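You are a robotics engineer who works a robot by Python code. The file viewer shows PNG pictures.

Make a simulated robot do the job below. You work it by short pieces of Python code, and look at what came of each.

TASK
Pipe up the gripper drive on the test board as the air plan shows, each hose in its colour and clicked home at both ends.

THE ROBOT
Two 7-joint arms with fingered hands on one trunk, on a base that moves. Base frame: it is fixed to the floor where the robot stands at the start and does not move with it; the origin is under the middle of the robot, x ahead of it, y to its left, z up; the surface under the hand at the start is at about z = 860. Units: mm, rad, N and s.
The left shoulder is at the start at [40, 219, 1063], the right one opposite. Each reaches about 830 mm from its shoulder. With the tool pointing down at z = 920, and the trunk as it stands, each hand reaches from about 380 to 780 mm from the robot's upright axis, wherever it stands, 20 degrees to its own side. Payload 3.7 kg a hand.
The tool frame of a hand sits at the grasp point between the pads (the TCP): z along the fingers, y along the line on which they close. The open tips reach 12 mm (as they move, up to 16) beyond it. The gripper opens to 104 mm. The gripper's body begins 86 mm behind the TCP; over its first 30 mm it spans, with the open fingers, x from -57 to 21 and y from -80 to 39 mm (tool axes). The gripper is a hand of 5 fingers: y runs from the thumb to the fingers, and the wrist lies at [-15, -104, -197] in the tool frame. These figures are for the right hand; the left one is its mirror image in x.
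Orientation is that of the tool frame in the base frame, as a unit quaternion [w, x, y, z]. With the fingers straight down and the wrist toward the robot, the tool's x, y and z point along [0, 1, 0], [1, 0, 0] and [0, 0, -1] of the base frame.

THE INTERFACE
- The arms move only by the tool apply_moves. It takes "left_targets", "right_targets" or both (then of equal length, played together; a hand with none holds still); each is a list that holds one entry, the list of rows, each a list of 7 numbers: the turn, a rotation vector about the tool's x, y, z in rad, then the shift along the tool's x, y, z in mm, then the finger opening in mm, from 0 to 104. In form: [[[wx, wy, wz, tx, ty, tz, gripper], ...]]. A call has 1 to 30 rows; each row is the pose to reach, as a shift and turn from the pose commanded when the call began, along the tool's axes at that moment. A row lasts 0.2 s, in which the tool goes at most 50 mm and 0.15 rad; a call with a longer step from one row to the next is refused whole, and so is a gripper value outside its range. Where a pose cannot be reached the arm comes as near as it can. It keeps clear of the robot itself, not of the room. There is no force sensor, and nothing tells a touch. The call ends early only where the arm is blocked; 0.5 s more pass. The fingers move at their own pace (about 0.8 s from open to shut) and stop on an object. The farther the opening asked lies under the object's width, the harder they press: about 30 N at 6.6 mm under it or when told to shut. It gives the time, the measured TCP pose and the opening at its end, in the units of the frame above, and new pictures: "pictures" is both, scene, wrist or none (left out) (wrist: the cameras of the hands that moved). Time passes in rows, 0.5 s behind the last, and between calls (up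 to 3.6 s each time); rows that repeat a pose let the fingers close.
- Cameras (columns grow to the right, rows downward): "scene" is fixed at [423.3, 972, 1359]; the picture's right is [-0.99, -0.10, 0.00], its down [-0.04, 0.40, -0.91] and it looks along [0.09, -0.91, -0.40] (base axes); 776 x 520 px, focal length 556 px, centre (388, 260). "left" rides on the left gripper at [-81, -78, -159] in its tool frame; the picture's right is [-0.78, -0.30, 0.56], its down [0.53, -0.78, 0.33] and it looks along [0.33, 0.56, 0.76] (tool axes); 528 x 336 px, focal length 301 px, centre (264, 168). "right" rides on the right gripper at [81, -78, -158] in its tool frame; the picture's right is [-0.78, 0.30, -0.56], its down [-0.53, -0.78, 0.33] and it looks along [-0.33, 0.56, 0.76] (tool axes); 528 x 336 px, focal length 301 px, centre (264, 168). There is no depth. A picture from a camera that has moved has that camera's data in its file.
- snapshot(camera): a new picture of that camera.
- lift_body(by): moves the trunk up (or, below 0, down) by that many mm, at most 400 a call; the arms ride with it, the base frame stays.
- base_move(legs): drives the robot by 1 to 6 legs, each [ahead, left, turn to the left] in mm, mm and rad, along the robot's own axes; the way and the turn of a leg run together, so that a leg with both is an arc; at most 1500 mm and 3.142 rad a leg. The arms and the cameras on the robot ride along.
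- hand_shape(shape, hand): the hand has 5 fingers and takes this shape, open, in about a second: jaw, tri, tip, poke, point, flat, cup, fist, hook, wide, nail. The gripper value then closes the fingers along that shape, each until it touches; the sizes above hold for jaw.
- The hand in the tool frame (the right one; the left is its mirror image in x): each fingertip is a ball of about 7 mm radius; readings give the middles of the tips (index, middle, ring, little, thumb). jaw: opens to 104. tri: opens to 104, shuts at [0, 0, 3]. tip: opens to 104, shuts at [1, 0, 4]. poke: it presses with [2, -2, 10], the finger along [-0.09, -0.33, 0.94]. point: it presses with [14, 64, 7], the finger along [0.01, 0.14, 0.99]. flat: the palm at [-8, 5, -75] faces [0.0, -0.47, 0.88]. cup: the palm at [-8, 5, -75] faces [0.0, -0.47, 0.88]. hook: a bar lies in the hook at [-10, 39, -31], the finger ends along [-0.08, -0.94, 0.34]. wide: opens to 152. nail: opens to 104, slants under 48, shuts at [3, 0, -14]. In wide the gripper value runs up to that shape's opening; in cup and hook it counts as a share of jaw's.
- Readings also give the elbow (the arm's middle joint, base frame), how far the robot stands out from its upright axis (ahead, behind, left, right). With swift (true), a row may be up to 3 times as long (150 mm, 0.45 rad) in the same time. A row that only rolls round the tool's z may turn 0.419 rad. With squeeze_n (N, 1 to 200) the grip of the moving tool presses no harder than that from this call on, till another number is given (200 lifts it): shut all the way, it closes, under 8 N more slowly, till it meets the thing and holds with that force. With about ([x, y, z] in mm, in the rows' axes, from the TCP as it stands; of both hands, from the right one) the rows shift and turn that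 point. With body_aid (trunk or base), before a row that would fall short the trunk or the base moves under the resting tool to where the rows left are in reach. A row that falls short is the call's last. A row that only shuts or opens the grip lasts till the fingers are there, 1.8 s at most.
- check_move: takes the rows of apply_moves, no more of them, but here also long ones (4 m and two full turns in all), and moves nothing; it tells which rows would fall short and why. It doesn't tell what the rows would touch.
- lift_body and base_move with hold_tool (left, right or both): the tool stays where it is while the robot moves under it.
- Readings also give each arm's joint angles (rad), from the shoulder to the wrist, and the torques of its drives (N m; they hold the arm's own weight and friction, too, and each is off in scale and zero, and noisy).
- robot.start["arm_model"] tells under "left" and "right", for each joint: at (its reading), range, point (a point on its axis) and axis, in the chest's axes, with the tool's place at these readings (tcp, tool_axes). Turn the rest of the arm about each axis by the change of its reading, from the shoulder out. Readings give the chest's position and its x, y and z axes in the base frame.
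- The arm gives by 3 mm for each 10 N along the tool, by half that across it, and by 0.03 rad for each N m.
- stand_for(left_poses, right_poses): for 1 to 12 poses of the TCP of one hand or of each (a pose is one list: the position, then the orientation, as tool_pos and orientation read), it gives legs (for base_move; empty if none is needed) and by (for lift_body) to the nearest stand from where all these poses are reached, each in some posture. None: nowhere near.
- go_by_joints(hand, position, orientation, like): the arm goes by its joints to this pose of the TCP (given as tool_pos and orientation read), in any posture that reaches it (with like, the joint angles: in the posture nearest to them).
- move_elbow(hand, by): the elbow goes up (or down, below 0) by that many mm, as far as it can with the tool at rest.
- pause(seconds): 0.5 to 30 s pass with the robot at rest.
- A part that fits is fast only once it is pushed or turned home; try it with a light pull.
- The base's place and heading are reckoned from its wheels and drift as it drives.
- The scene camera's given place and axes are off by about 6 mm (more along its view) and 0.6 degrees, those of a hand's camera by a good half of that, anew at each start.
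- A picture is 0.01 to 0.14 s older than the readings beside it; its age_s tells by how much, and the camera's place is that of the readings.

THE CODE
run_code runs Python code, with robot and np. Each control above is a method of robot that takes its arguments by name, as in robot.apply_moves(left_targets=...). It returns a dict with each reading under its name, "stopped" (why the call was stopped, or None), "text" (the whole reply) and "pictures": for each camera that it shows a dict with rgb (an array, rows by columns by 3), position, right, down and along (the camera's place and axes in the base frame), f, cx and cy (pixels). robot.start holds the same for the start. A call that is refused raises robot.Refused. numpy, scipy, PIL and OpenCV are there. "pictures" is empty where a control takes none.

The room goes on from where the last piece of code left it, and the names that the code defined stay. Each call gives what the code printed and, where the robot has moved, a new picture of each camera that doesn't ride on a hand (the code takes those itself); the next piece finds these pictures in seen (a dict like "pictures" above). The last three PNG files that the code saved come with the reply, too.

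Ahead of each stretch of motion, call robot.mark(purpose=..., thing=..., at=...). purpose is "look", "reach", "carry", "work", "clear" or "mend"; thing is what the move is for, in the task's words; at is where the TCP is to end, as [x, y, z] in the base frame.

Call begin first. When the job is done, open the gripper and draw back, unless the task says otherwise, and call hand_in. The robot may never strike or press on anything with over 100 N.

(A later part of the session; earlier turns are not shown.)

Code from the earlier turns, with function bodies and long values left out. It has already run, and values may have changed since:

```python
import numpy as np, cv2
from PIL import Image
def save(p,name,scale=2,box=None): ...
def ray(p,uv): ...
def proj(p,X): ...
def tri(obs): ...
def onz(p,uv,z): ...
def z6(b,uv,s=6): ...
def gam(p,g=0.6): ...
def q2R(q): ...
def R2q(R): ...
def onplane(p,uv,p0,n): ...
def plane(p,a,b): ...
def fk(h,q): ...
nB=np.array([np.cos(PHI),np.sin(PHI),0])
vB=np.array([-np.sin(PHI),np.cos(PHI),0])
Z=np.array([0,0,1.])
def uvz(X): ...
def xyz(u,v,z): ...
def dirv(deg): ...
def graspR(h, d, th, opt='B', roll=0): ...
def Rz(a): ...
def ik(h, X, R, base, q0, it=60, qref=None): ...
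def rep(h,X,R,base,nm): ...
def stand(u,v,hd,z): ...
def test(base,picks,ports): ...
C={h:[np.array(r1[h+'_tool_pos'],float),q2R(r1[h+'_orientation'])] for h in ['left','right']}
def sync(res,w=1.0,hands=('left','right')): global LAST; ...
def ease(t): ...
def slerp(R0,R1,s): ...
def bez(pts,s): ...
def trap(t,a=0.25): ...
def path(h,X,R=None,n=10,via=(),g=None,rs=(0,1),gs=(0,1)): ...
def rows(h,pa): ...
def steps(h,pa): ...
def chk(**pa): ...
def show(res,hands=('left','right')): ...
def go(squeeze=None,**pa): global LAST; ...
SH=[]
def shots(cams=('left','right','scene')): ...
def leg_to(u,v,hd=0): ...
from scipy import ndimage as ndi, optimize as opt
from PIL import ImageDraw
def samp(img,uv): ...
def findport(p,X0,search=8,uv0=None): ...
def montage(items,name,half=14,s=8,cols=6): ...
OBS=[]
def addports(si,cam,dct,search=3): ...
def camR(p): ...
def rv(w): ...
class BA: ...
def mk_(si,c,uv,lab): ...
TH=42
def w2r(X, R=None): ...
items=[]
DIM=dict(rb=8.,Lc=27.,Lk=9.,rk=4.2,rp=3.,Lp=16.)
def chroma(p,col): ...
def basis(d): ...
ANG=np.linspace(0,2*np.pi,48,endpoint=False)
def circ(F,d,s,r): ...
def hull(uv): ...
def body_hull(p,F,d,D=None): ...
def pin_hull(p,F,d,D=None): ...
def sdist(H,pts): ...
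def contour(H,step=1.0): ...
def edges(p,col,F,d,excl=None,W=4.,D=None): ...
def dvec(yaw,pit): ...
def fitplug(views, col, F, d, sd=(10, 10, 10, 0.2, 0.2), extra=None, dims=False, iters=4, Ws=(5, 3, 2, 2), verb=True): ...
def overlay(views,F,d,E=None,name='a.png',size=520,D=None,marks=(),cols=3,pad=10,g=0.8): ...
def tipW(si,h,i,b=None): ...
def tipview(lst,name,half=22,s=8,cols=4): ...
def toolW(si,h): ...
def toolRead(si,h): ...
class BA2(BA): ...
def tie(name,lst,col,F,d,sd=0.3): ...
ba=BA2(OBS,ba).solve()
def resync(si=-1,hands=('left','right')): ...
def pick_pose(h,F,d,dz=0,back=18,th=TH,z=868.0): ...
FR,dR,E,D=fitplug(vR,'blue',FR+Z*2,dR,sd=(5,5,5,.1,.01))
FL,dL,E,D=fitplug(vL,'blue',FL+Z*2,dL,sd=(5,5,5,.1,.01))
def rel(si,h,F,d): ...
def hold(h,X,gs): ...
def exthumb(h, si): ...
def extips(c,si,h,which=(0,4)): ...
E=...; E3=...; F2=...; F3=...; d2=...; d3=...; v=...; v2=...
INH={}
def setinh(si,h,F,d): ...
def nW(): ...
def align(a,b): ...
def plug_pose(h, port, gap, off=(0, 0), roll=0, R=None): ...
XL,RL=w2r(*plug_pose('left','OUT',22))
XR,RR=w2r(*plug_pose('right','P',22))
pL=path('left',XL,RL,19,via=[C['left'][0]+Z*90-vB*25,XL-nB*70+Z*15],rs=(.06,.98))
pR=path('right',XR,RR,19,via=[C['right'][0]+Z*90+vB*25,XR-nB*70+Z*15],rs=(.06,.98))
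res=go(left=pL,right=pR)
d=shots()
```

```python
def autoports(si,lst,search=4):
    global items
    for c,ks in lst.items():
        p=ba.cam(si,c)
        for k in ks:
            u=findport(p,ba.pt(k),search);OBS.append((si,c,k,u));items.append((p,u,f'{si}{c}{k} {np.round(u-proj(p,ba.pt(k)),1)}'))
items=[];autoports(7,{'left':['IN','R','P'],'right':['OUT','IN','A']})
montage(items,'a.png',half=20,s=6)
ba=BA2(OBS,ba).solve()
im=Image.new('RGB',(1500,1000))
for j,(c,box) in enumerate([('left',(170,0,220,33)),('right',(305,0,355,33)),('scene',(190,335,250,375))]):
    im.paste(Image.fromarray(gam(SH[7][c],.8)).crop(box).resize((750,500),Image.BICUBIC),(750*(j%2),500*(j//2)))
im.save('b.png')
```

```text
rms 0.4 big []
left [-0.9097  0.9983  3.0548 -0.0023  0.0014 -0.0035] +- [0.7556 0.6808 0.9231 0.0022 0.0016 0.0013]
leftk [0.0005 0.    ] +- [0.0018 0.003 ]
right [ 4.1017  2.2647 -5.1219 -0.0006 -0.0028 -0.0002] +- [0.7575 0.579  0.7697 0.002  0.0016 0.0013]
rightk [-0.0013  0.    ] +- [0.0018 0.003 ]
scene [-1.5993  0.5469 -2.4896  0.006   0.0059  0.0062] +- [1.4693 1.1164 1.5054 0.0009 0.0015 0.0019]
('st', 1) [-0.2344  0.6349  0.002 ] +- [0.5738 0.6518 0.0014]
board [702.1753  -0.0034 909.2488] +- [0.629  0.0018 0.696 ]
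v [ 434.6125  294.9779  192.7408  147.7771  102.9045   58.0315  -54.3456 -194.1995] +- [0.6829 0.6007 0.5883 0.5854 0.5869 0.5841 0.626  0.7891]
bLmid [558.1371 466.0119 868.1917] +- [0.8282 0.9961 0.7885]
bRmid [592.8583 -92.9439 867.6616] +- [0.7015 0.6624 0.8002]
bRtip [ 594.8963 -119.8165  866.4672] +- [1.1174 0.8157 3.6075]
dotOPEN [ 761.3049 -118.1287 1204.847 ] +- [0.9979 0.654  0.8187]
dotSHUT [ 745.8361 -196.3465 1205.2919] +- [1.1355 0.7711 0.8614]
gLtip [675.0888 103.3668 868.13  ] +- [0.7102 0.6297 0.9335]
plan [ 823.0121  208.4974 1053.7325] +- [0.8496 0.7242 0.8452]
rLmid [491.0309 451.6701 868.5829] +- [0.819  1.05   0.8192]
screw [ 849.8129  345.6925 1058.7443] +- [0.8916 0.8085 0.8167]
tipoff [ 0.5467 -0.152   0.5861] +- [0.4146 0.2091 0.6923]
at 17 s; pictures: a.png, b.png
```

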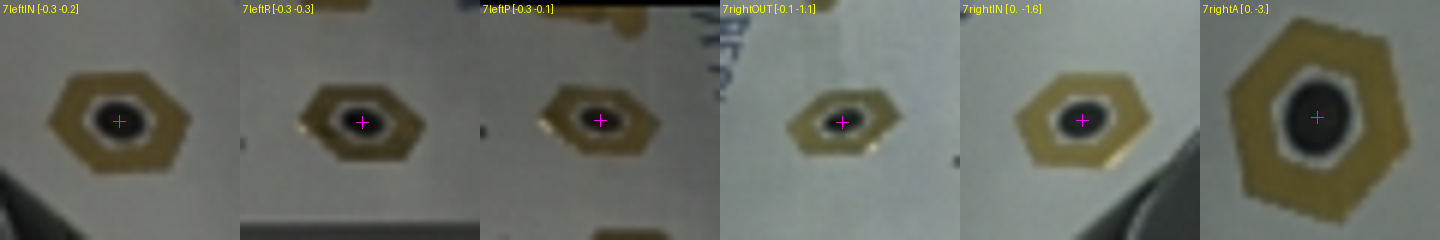

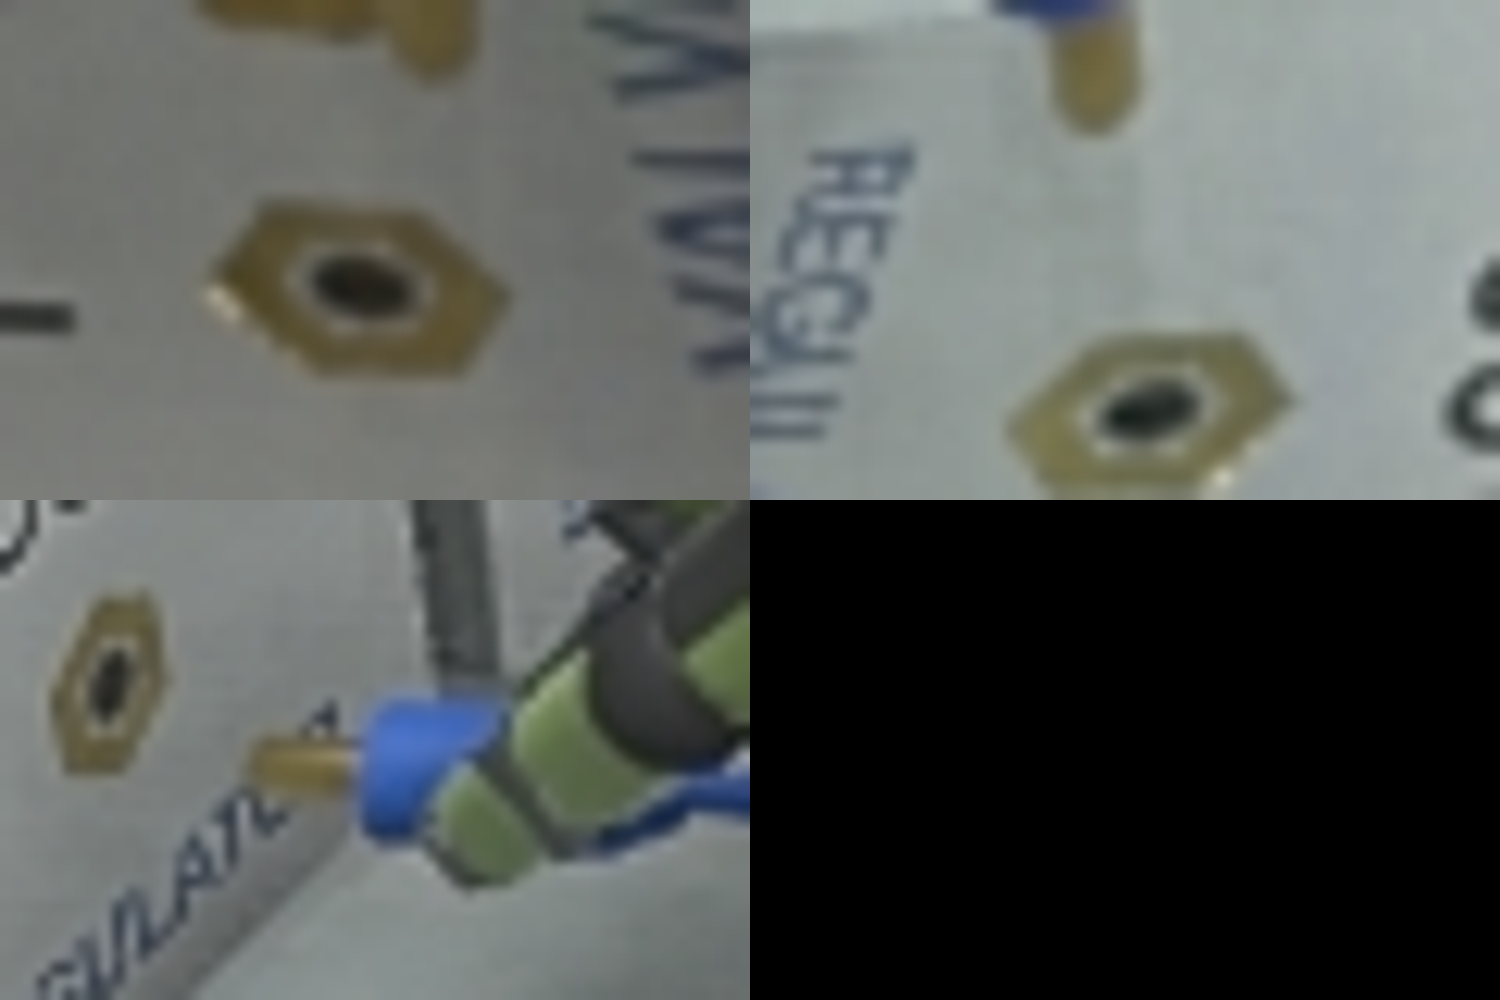

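```python
def findring(p,col,F,d):
    I=p['rgb'].astype(float);f=np.log(I.max(2)+12)[...,None];s=-DIM['Lc']-DIM['Lk']
    c=proj(p,F+d*s);ring=proj(p,circ(F,d,s,3.65));ax=proj(p,F)-c;ax/=np.linalg.norm(ax)
    nn=(ring-c);nn/=np.linalg.norm(nn,axis=1)[:,None];ok=nn@ax>-0.15;ring=ring[ok];nn=nn[ok]
    def sc_(x): return -((samp(f,ring+x+1.8*nn)+samp(f,ring+x-1.8*nn))/2-samp(f,ring+x)).mean()
    b=min(((sc_(np.array([a,b])),a,b) for a in np.arange(-4,4.1,.5) for b in np.arange(-4,4.1,.5)))
    o=opt.minimize(sc_,b[1:],method='Nelder-Mead',options=dict(initial_simplex=np.array(b[1:])+[[0,0],[.3,0],[0,.3]]))
    return c+o.x,-o.fun
def measure(si,h,col,port=None,pins=(),others=(),name='a.png',sd=(1.5,1.5,1.5,.12,.12),tipsd=.4,upd=True):
    T,R=ba.tool(si,h);F=T+R@INH[h][0];d=R@INH[h][1];own=ba.cam(si,h)
    v=[(own,exthumb(h,si))]+[(ba.cam(si,c),extips(c,si,h)) for c in others]
    pc=[(ba.cam(si,c),np.array(uv)) for c,uv in pins]
    rg=None
    for k in range(2):
        def extra(F,d):
            o=[(proj(p,F+d*13)-uv)/tipsd for p,uv in pc]
            if rg is not None and rg[1]>0.06: o.append((proj(own,F-d*36)-rg[0])/0.3)
            return np.concatenate(o) if o else []
        F,d,E,D=fitplug(v,col,F,d,sd=sd,extra=extra,verb=k==1,iters=3,Ws=(4,2,2))
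        if k==0: rg=findring(own,col,F,d)
    print('  ring',rg[0].round(1),round(rg[1],2),'extra res',np.round(extra(F,d),1))
    if upd: setinh(si,h,F,d)
    marks=[circ(F,d,-36,3.65)]
    if port:
        n=nW();e=F+d*DIM['Lp']-ba.pt(port);eb=F+d*13-ba.pt(port)
        print(f'  {port}: gap {-e@n:.2f}  ball left {eb@np.cross(Z,n):.2f} up {eb[2]:.2f}   yaw {np.degrees(np.arcsin(d@np.cross(Z,n))):.1f} pitch {np.degrees(np.arcsin(d[2])):.1f}')
        marks+=[ba.pt(port)]
    vv=v+[(ba.cam(si,c),None) for c,uv in pins if c not in others]
    overlay(vv,F,d,E+[np.zeros((0,2))]*3,name,marks=marks,pad=6)
    return F,d
FL,dL=measure(7,'left','blue','OUT',pins=[('right',(328.0,6.0)),('scene',(212.0,356.0))],others=['scene'],name='a.png')
FR,dR=measure(7,'right','blue','P',pins=[('left',(198.8,3.0))],name='b.png')
```

```text
blue front [733.43 309.2  905.88] uvz [665.18 437.1  905.88] yaw -0.8 pitch 1.6 sig [0.29 0.29 0.21] [0.6 0.5] n [50, 28] rms [np.float64(0.61), np.float64(0.45)] []
  ring [281.7 202.8] 0.21 extra res [ 0.3  0.1  0.9 -0.8  0.2 -0.2]
left in hand [10.87  0.84 17.28] [ 0.745 -0.044  0.665]
  OUT: gap 21.89  ball left 4.59 up -3.00   yaw 9.9 pitch 1.6
blue front [683.09  26.52 904.81] uvz [666.95 149.98 904.81] yaw -8.1 pitch 0.3 sig [0.46 0.29 0.21] [0.9 0.8] n [52] rms [np.float64(0.43)] []
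  ring [239.7 204.7] 0.05 extra res [-0.1 -0.4]
right in hand [-11.86   3.63  18.11] [-0.749  0.15   0.646]
  P: gap 18.91  ball left 2.67 up -4.37   yaw 2.6 pitch 0.3
at 17 s; pictures: a.png, b.png
```

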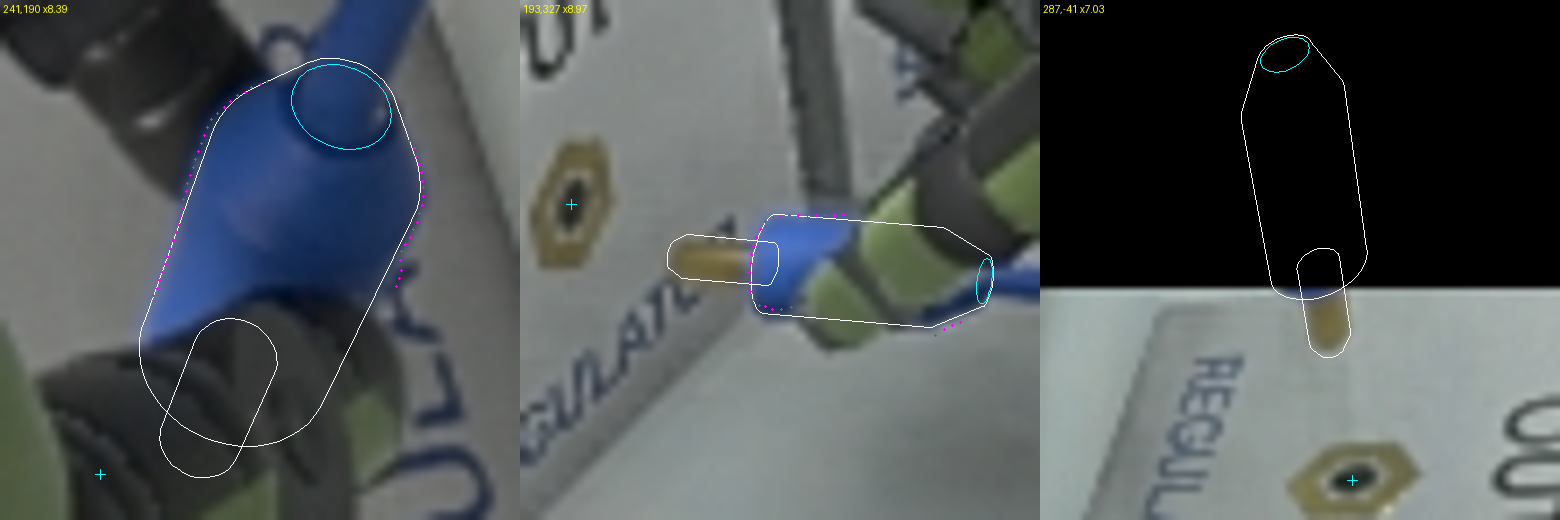

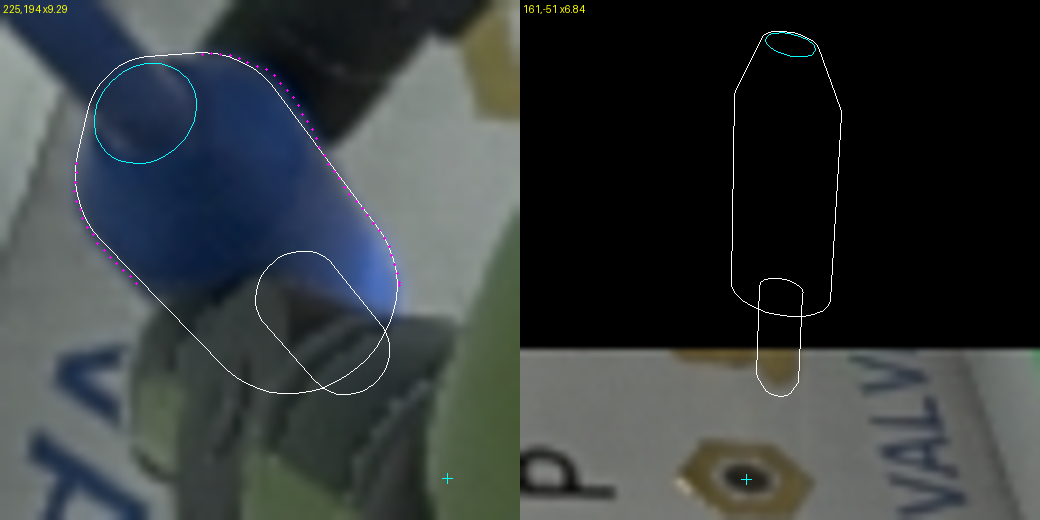

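```python
res=robot.pause(seconds=0.5);LAST=res;show(res)
d=shots()
def crops(lst,name,size=(500,500),cols=3,g=.7):
    n=len(lst);im=Image.new('RGB',(size[0]*min(n,cols),size[1]*((n+cols-1)//cols)))
    for j,(si,c,box) in enumerate(lst):
        t=Image.fromarray(gam(SH[si][c],g)).crop(box).resize(size,Image.BICUBIC);ImageDraw.Draw(t).text((3,3),f'{si} {c} {box} x{size[0]/(box[2]-box[0]):.2f}',fill='yellow');im.paste(t,(size[0]*(j%cols),size[1]*(j//cols)))
    im.save(name)
bl=(235,180,315,260);br=(210,180,290,260)
crops([(6,'left',bl),(7,'left',bl),(8,'left',bl),(6,'right',br),(7,'right',br),(8,'right',br)],'a.png')
crops([(7,'left',(175,0,215,40)),(7,'right',(310,0,350,40)),(7,'scene',(190,330,240,380)),(8,'left',(175,0,215,40)),(8,'right',(310,0,350,40)),(8,'scene',(190,330,240,380))],'b.png')
```

```text
stopped: None t 17.3 base [38.3, 193.3, -0.181] chest [41.0, 198.2, 1157.4] out [663.0, 346.0, 522.0, 429.0]
left uvz [646.  434.4 911.4] dev uvz [ 0.1 -0.  -0.1] rot [0.001 0.002 0.003] w 15.8 elbow [ 251.  657. 1127.] q [ 1.43  0.9  -1.65  1.44  1.8  -0.44 -1.36] 
    tips [-0.1, 11.9, 2.9] [-0.8, -11.2, 0.8]
right uvz [644.9 148.1 910.6] dev uvz [-1.8  0.6 -1.7] rot [ 0.001 -0.003 -0.002] w 12.4 elbow [ 323. -160. 1115.] q [ 1.42  0.53 -1.61  1.43  1.18 -0.53 -0.63] 
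    tips [2.2, 11.9, 3.2] [-1.6, -12.2, 2.2]
shot 8
at 18 s; pictures: scene, a.png, b.png
```

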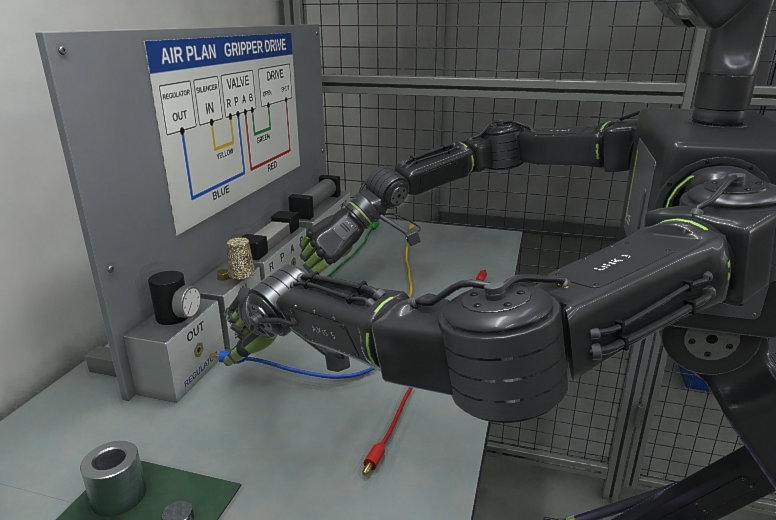

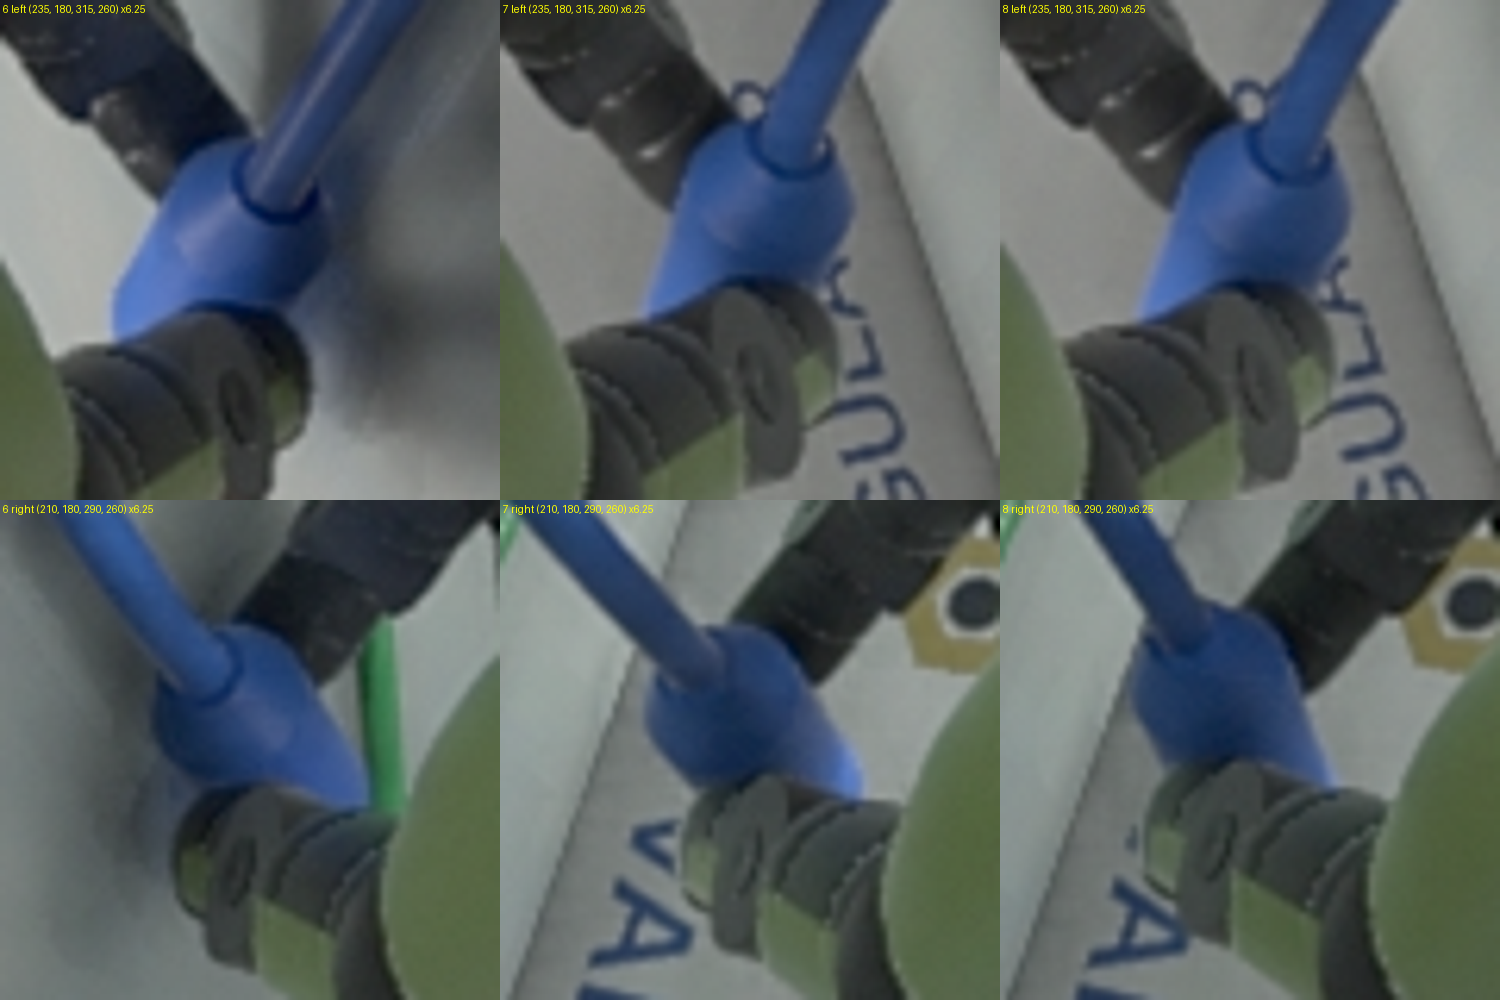

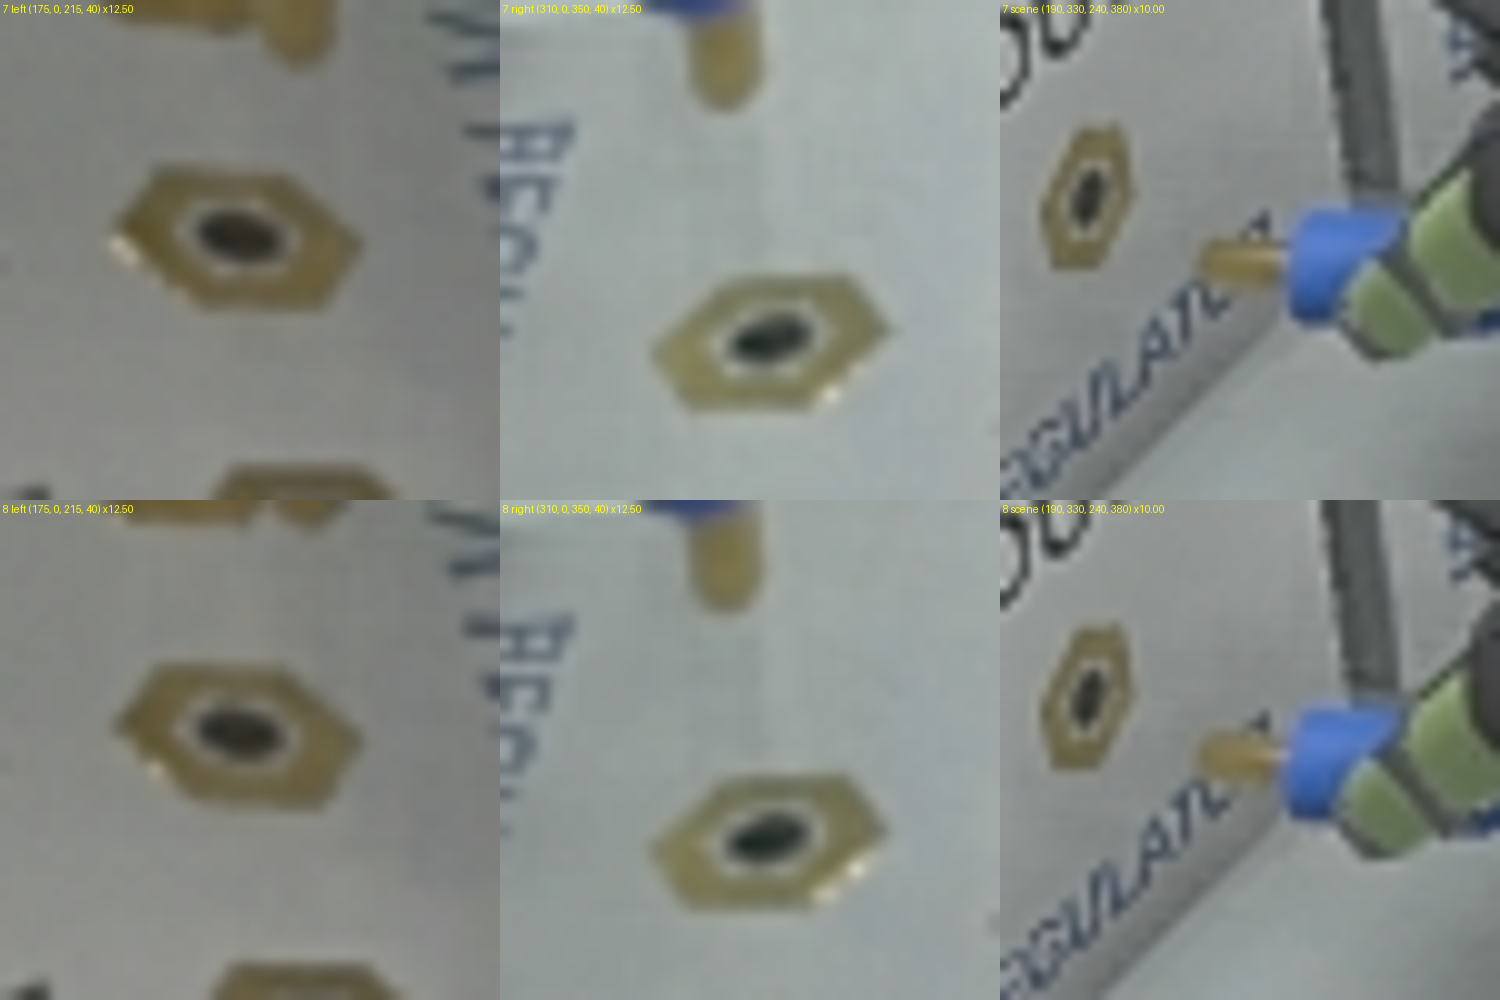

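```python
res=robot.pause(seconds=0.7);LAST=res;show(res)
d=shots()
crops([(8,'left',bl),(9,'left',bl),(9,'left',(175,0,215,40)),(8,'right',br),(9,'right',br),(9,'right',(310,0,350,40))],'a.png')
```

```text
stopped: None t 18.5 base [38.3, 193.3, -0.181] chest [41.0, 198.3, 1157.4] out [663.0, 346.0, 522.0, 430.0]
left uvz [646.  434.5 911.3] dev uvz [ 0.   0.1 -0.2] rot [0.001 0.002 0.003] w 15.4 elbow [ 252.  659. 1128.] q [ 1.43  0.9  -1.65  1.44  1.8  -0.44 -1.36] 
    tips [-2.6, 12.0, 2.0] [6.9, -9.9, -0.5]
right uvz [644.8 148.  910.5] dev uvz [-1.8  0.5 -1.8] rot [ 0.001 -0.003 -0.002] w 12.4 elbow [ 323. -160. 1115.] q [ 1.42  0.53 -1.61  1.43  1.18 -0.53 -0.63] 
    tips [0.5, 11.0, 2.7] [3.0, -12.4, 1.9]
shot 9
at 19 s; pictures: scene, a.png
```

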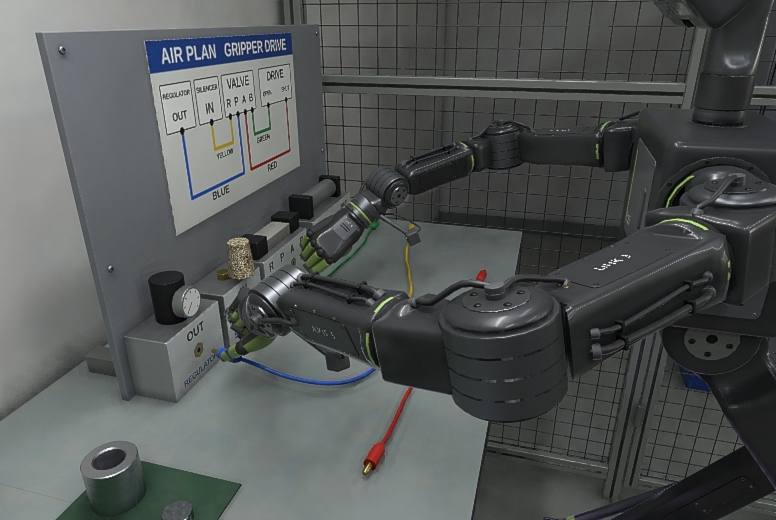

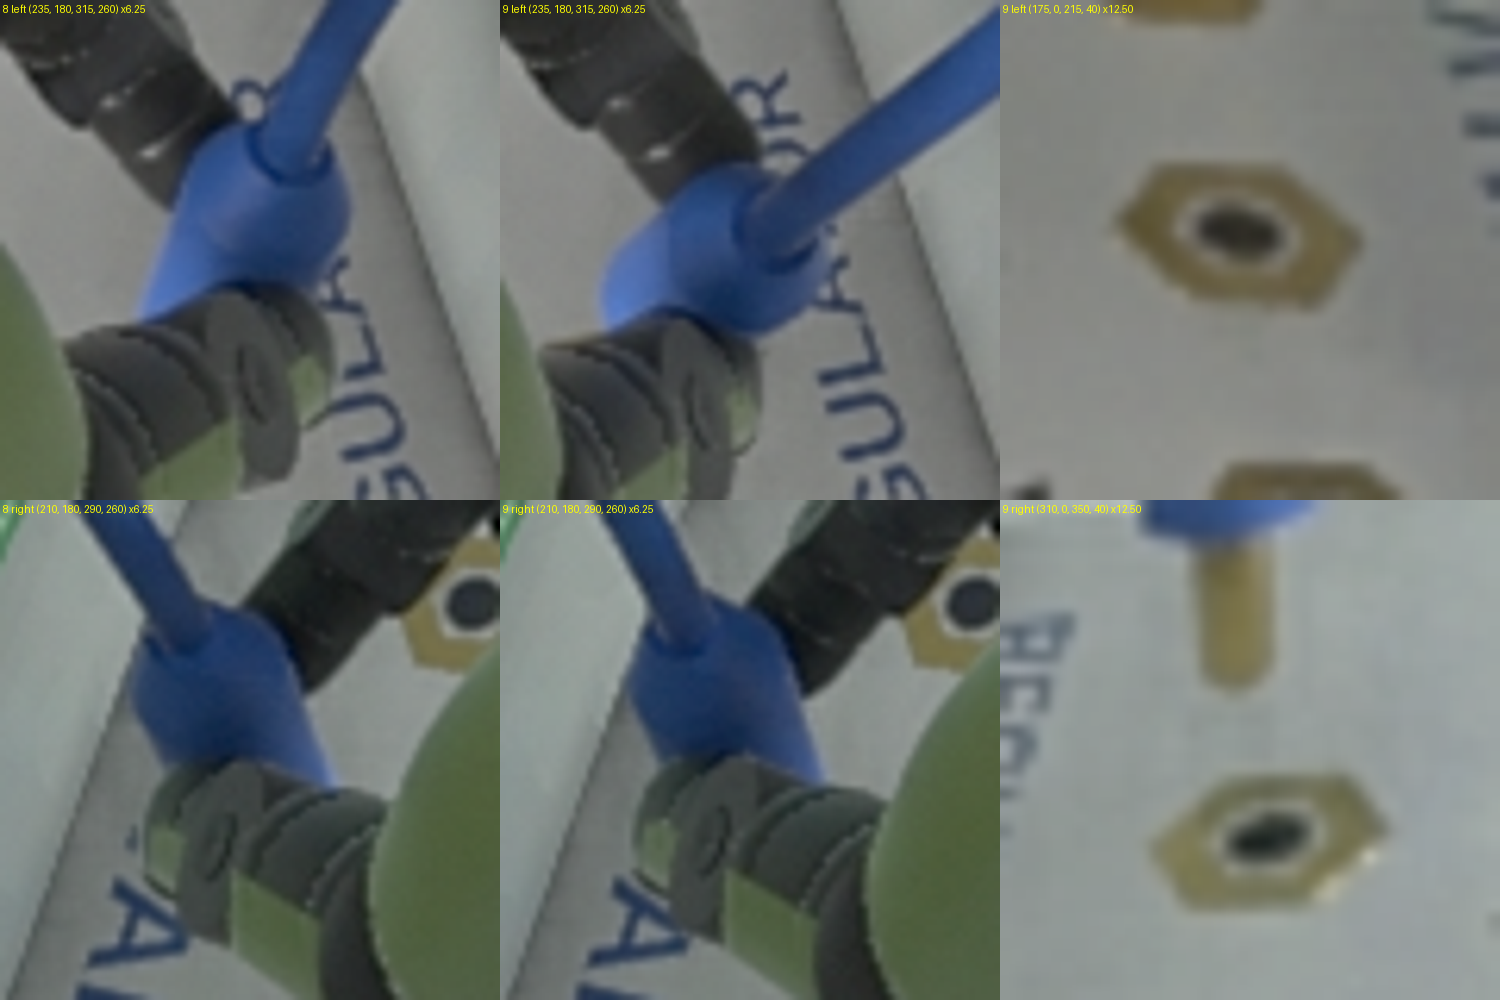

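```python
robot.mark(purpose='mend',thing='blue hose',at=C['left'][0].tolist())
res=go(squeeze=10,left=hold('left',C['left'][0],[0,0,0]),right=hold('right',C['right'][0],[0,0,0]))
d=shots()
res=robot.pause(seconds=0.5);LAST=res;show(res)
d=shots()
crops([(9,'left',bl),(10,'left',bl),(11,'left',bl),(9,'right',br),(10,'right',br),(11,'right',br)],'a.png')
```

```text
stopped: None t 19.7 base [38.3, 193.3, -0.181] chest [41.0, 198.3, 1157.4] out [663.0, 346.0, 522.0, 430.0]
left uvz [646.  434.5 911.3] dev uvz [ 0.   0.1 -0.2] rot [0.001 0.002 0.003] w 17.6 elbow [ 252.  659. 1128.] q [ 1.43  0.9  -1.65  1.44  1.8  -0.44 -1.36] 
    tips [-0.3, 12.1, 3.3] [-1.7, -13.1, 2.2]
right uvz [644.8 148.1 910.5] dev uvz [-1.9  0.6 -1.8] rot [ 0.001 -0.003 -0.002] w 14.9 elbow [ 323. -160. 1115.] q [ 1.42  0.53 -1.61  1.43  1.18 -0.53 -0.63] 
    tips [0.6, 12.0, 3.1] [1.2, -13.2, 2.0]
shot 10
stopped: None t 20.2 base [38.3, 193.3, -0.181] chest [41.0, 198.3, 1157.4] out [663.0, 346.0, 522.0, 430.0]
left uvz [646.  434.5 911.4] dev uvz [ 0.   0.1 -0.1] rot [0.001 0.002 0.003] w 15.8 elbow [ 252.  659. 1128.] q [ 1.43  0.9  -1.65  1.44  1.8  -0.44 -1.36] 
    tips [-0.3, 12.1, 3.3] [-0.4, -13.3, 2.9]
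right uvz [644.8 148.1 910.5] dev uvz [-1.9  0.6 -1.8] rot [ 0.001 -0.003 -0.002] w 16.1 elbow [ 323. -160. 1115.] q [ 1.42  0.53 -1.61  1.43  1.18 -0.53 -0.63] 
    tips [0.6, 12.0, 3.1] [1.2, -13.2, 2.0]
shot 11
at 20 s; pictures: scene, a.png
```

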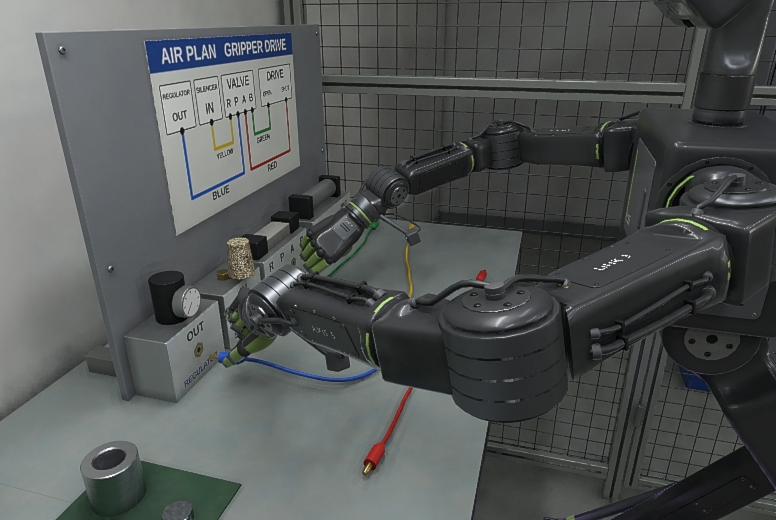

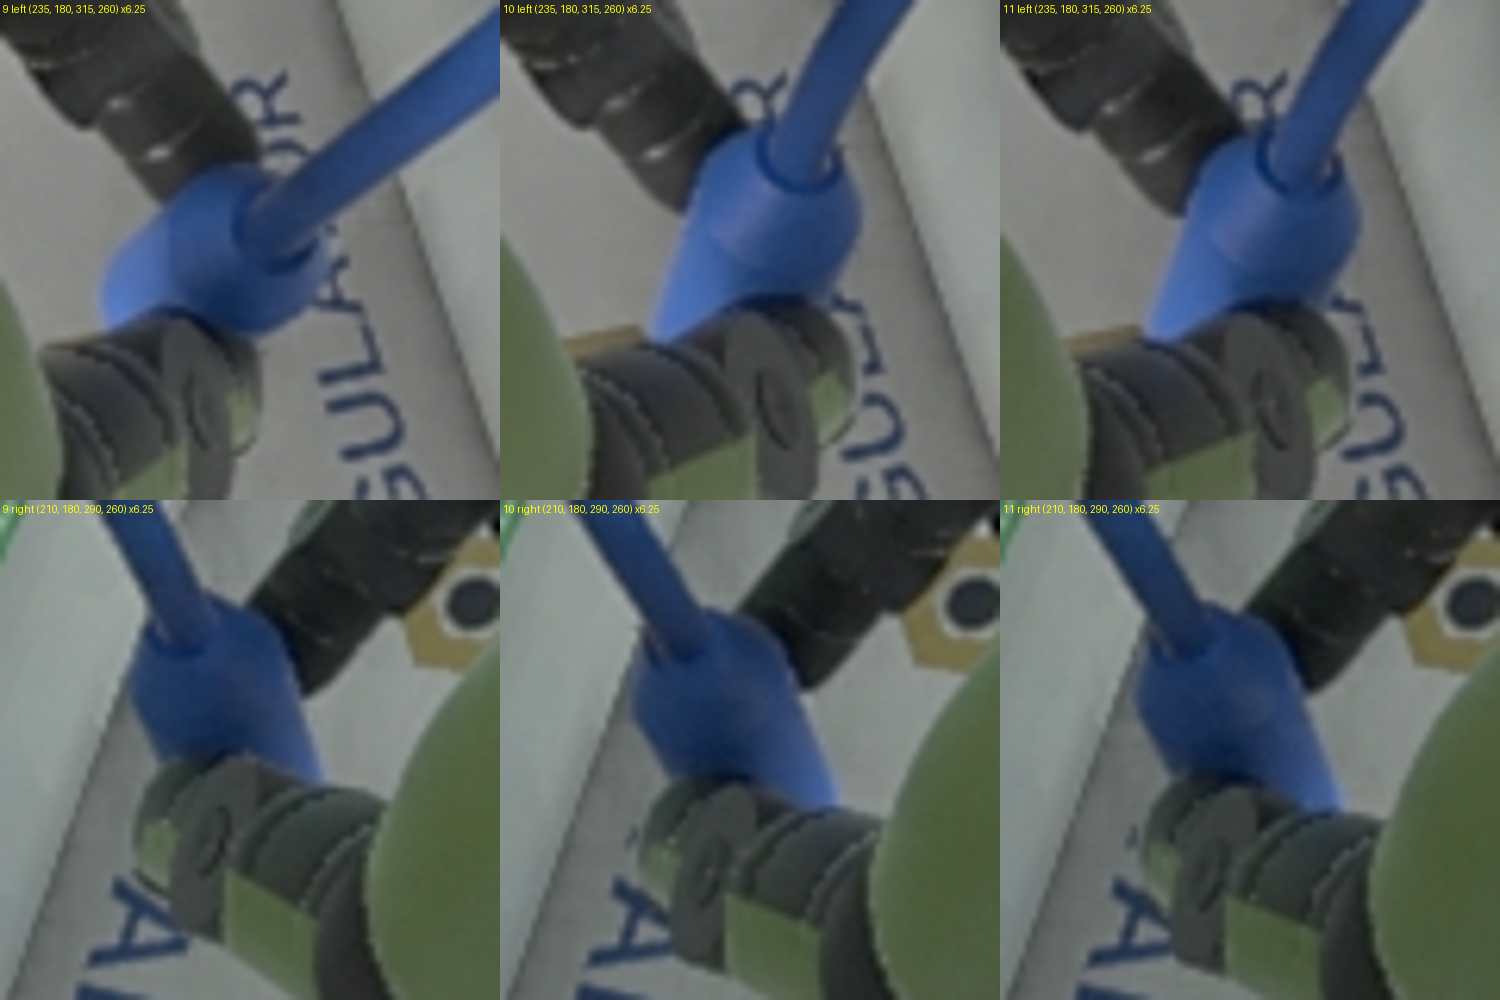

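```python
items=[];autoports(11,{'left':['IN','R','P'],'right':['OUT','IN','A']})
ba=BA2(OBS,ba).solve(False)
crops([(11,'left',(175,0,215,40)),(11,'right',(310,0,350,40)),(11,'scene',(190,330,240,380))],'c.png')
FL,dL=measure(11,'left','blue','OUT',others=['scene'],name='a.png',upd=False)
FR,dR=measure(11,'right','blue','P',name='b.png',upd=False)
```

```text
blue front [733.6  310.34 905.58] uvz [665.15 438.25 905.58] yaw -2.6 pitch 1.0 sig [0.51 0.78 0.54] [1.1 0.8] n [54, 28] rms [np.float64(0.43), np.float64(0.52)] []
  ring [282.8 205.8] 0.19 extra res [ 0.5 -0.1]
  OUT: gap 21.90  ball left 5.34 up -3.46   yaw 8.1 pitch 1.0
blue front [680.25  22.72 904.58] uvz [664.85 145.72 904.58] yaw -20.9 pitch 2.4 sig [1.18 0.81 0.75] [1.6 1.4] n [53] rms [np.float64(0.6)] []
  ring [238.9 199.2] 0.08 extra res [0.9 0.8]
  P: gap 21.23  ball left -4.48 up -4.14   yaw -10.3 pitch 2.4
at 20 s; pictures: c.png, a.png, b.png
```

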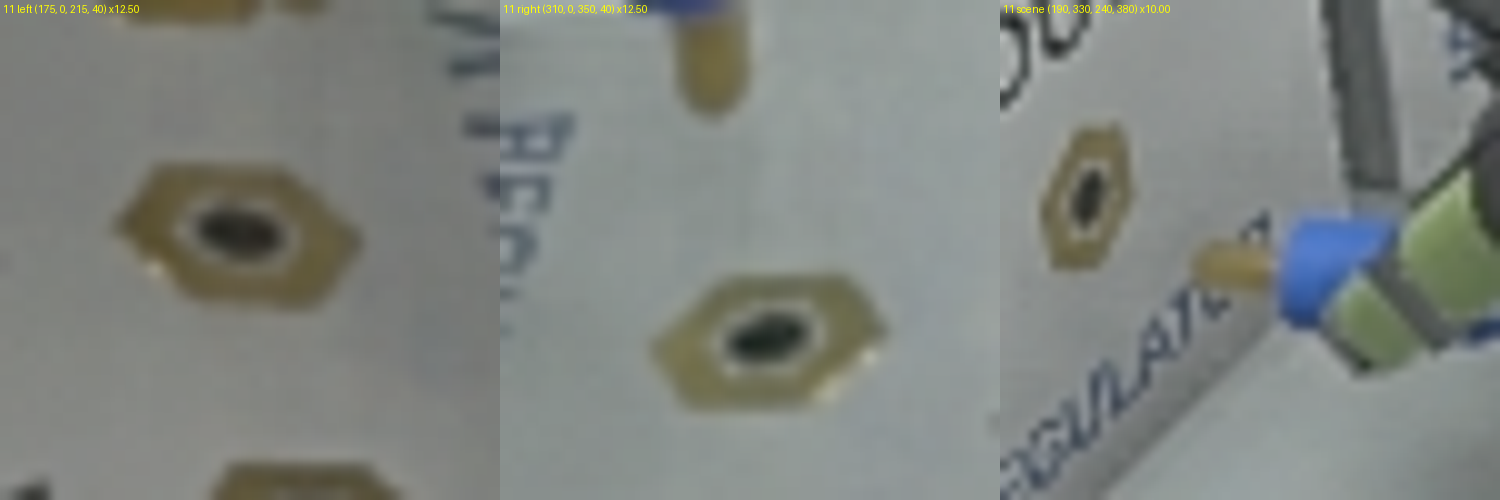

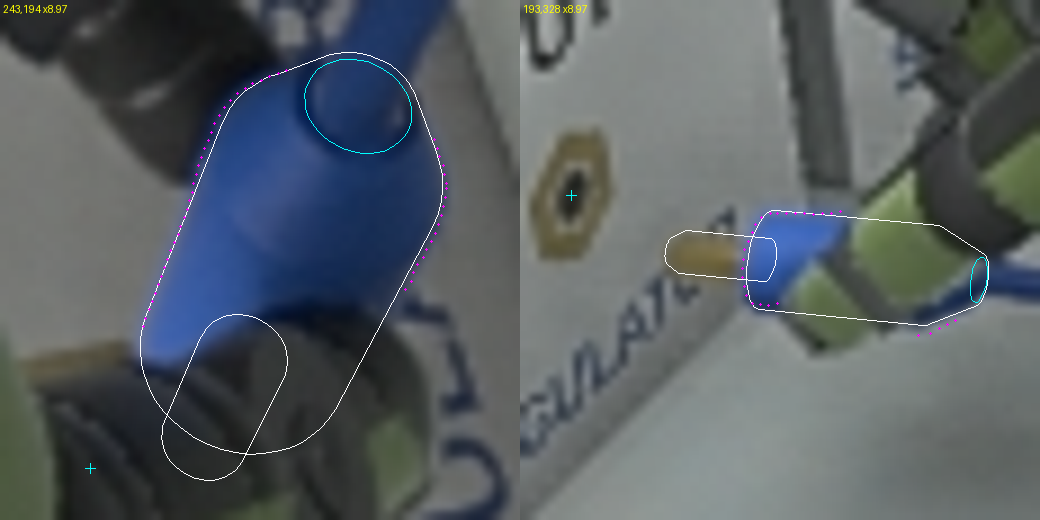

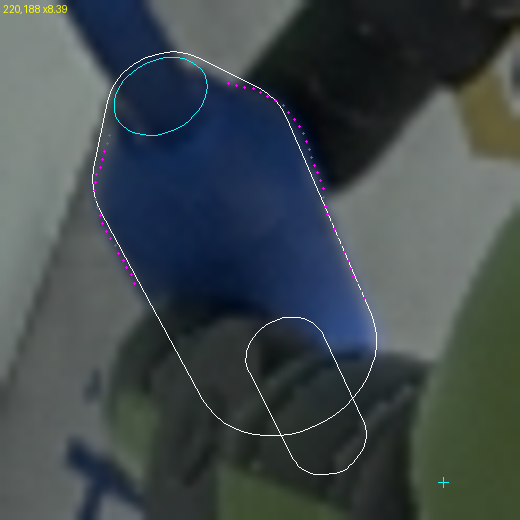

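```python
_fr=findring
RING={}
def findring(p,col,F,d):
    if 'uv' in RING: return np.array(RING.pop('uv')),1.0
    c,s=_fr(p,col,F,d);return c,(s if s>0.11 else 0)
FL,dL=measure(11,'left','blue','OUT',pins=[('right',(327.0,6.8)),('scene',(211.8,356.5))],others=['scene'],name='a.png')
RING['uv']=(240.2,201.3)
FR,dR=measure(11,'right','blue','P',pins=[('left',(199.0,-1.9))],name='b.png')
```

```text
blue front [734.25 309.51 904.98] uvz [665.93 437.55 904.98] yaw -3.2 pitch 0.5 sig [0.28 0.28 0.21] [0.6 0.4] n [52, 27] rms [np.float64(0.49), np.float64(0.47)] []
  ring [282.8 205.7] 0.19 extra res [ 0.  -0.2  0.6 -0.6  0.3  0. ]
left in hand [10.75  0.6  18.66] [0.733 0.    0.681]
  OUT: gap 21.08  ball left 4.50 up -4.17   yaw 7.4 pitch 0.5
blue front [680.38  23.54 903.89] uvz [664.83 146.55 903.89] yaw -17.5 pitch -0.8 sig [0.48 0.35 0.23] [0.9 0.6] n [50] rms [np.float64(0.42)] []
  ring [240.2 201.3] 1.0 extra res [ 0.3 -0.5 -0.   0.1]
right in hand [-9.89 -0.18 17.87] [-0.745 -0.013  0.667]
  P: gap 21.09  ball left -2.87 up -5.57   yaw -6.8 pitch -0.8
at 20 s; pictures: a.png, b.png
```

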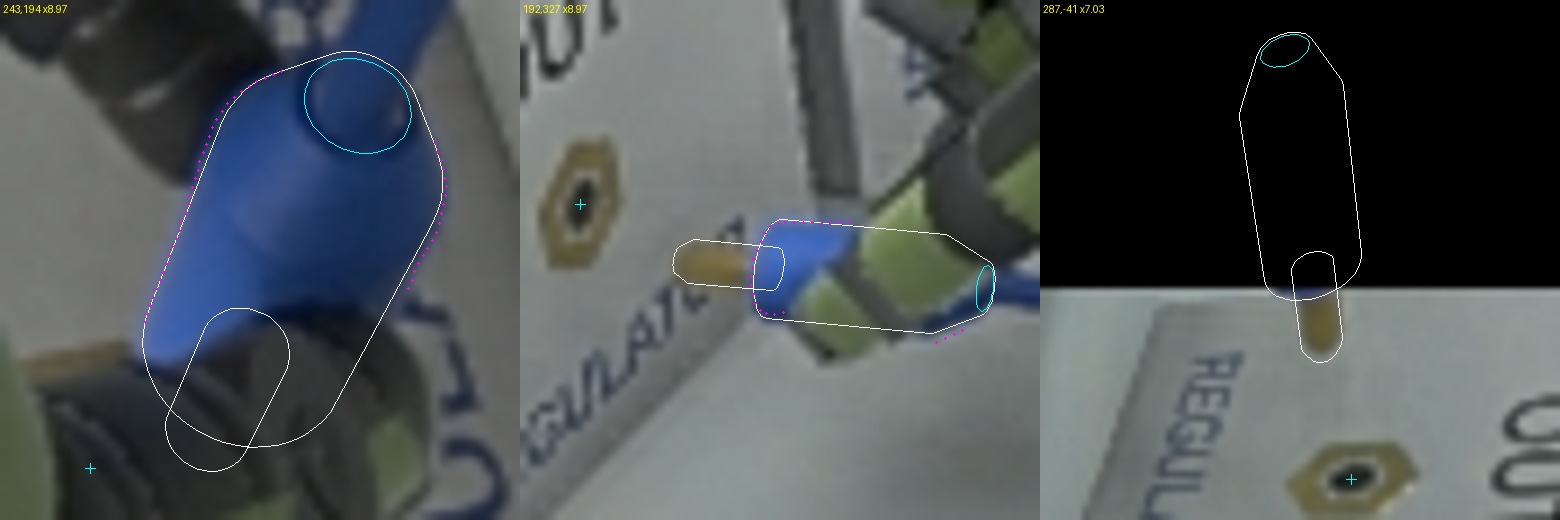

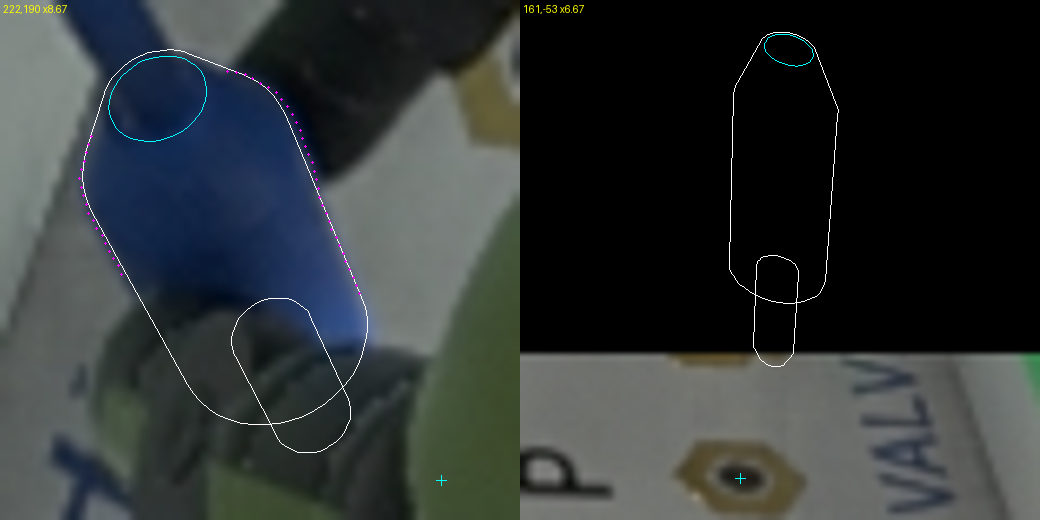

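```python
resync()
XL,RL=w2r(*plug_pose('left','OUT',7));XR,RR=w2r(*plug_pose('right','P',7))
pL=path('left',XL,RL,3);pR=path('right',XR,RR,3)
robot.mark(purpose='carry',thing='blue hose',at=XL.tolist())
res=go(squeeze=10,left=pL,right=pR)
d=shots();si=len(SH)-1
def around(si,c,X,half=20):
    u=proj(ba.cam(si,c),X);x,y=int(u[0]),int(u[1]);return (si,c,(x-half,y-half,x+half,y+half))
crops([around(si,'left',ba.pt('P')),around(si,'right',ba.pt('OUT')),around(si,'scene',ba.pt('OUT')),(si,'left',bl),(si,'right',br)],'c.png')
save(d['left'],'l.png',2);save(d['right'],'r.png',2)
```

```text
stopped: None t 21.8 base [38.3, 193.3, -0.181] chest [41.2, 198.2, 1157.4] out [675.0, 346.0, 508.0, 425.0]
left uvz [660.2 434.1 915.8] dev uvz [ 0.2 -0.4  0.2] rot [-0.004 -0.006  0.004] w 15.7 elbow [ 260.  643. 1111.] q [ 1.35  0.84 -1.48  1.28  2.03 -0.62 -1.73] 
    tips [-0.3, 12.1, 3.3] [-0.4, -13.3, 2.9]
right uvz [660.7 144.6 913.9] dev uvz [ 1.  -2.3 -2.1] rot [-0.004 -0.004 -0.006] w 17.2 elbow [ 323. -160. 1112.] q [ 1.41  0.52 -1.59  1.32  1.5  -0.51 -1.04] 
    tips [0.6, 12.0, 3.1] [0.1, -13.8, 1.7]
shot 12
at 22 s; pictures: scene, c.png, l.png, r.png
```

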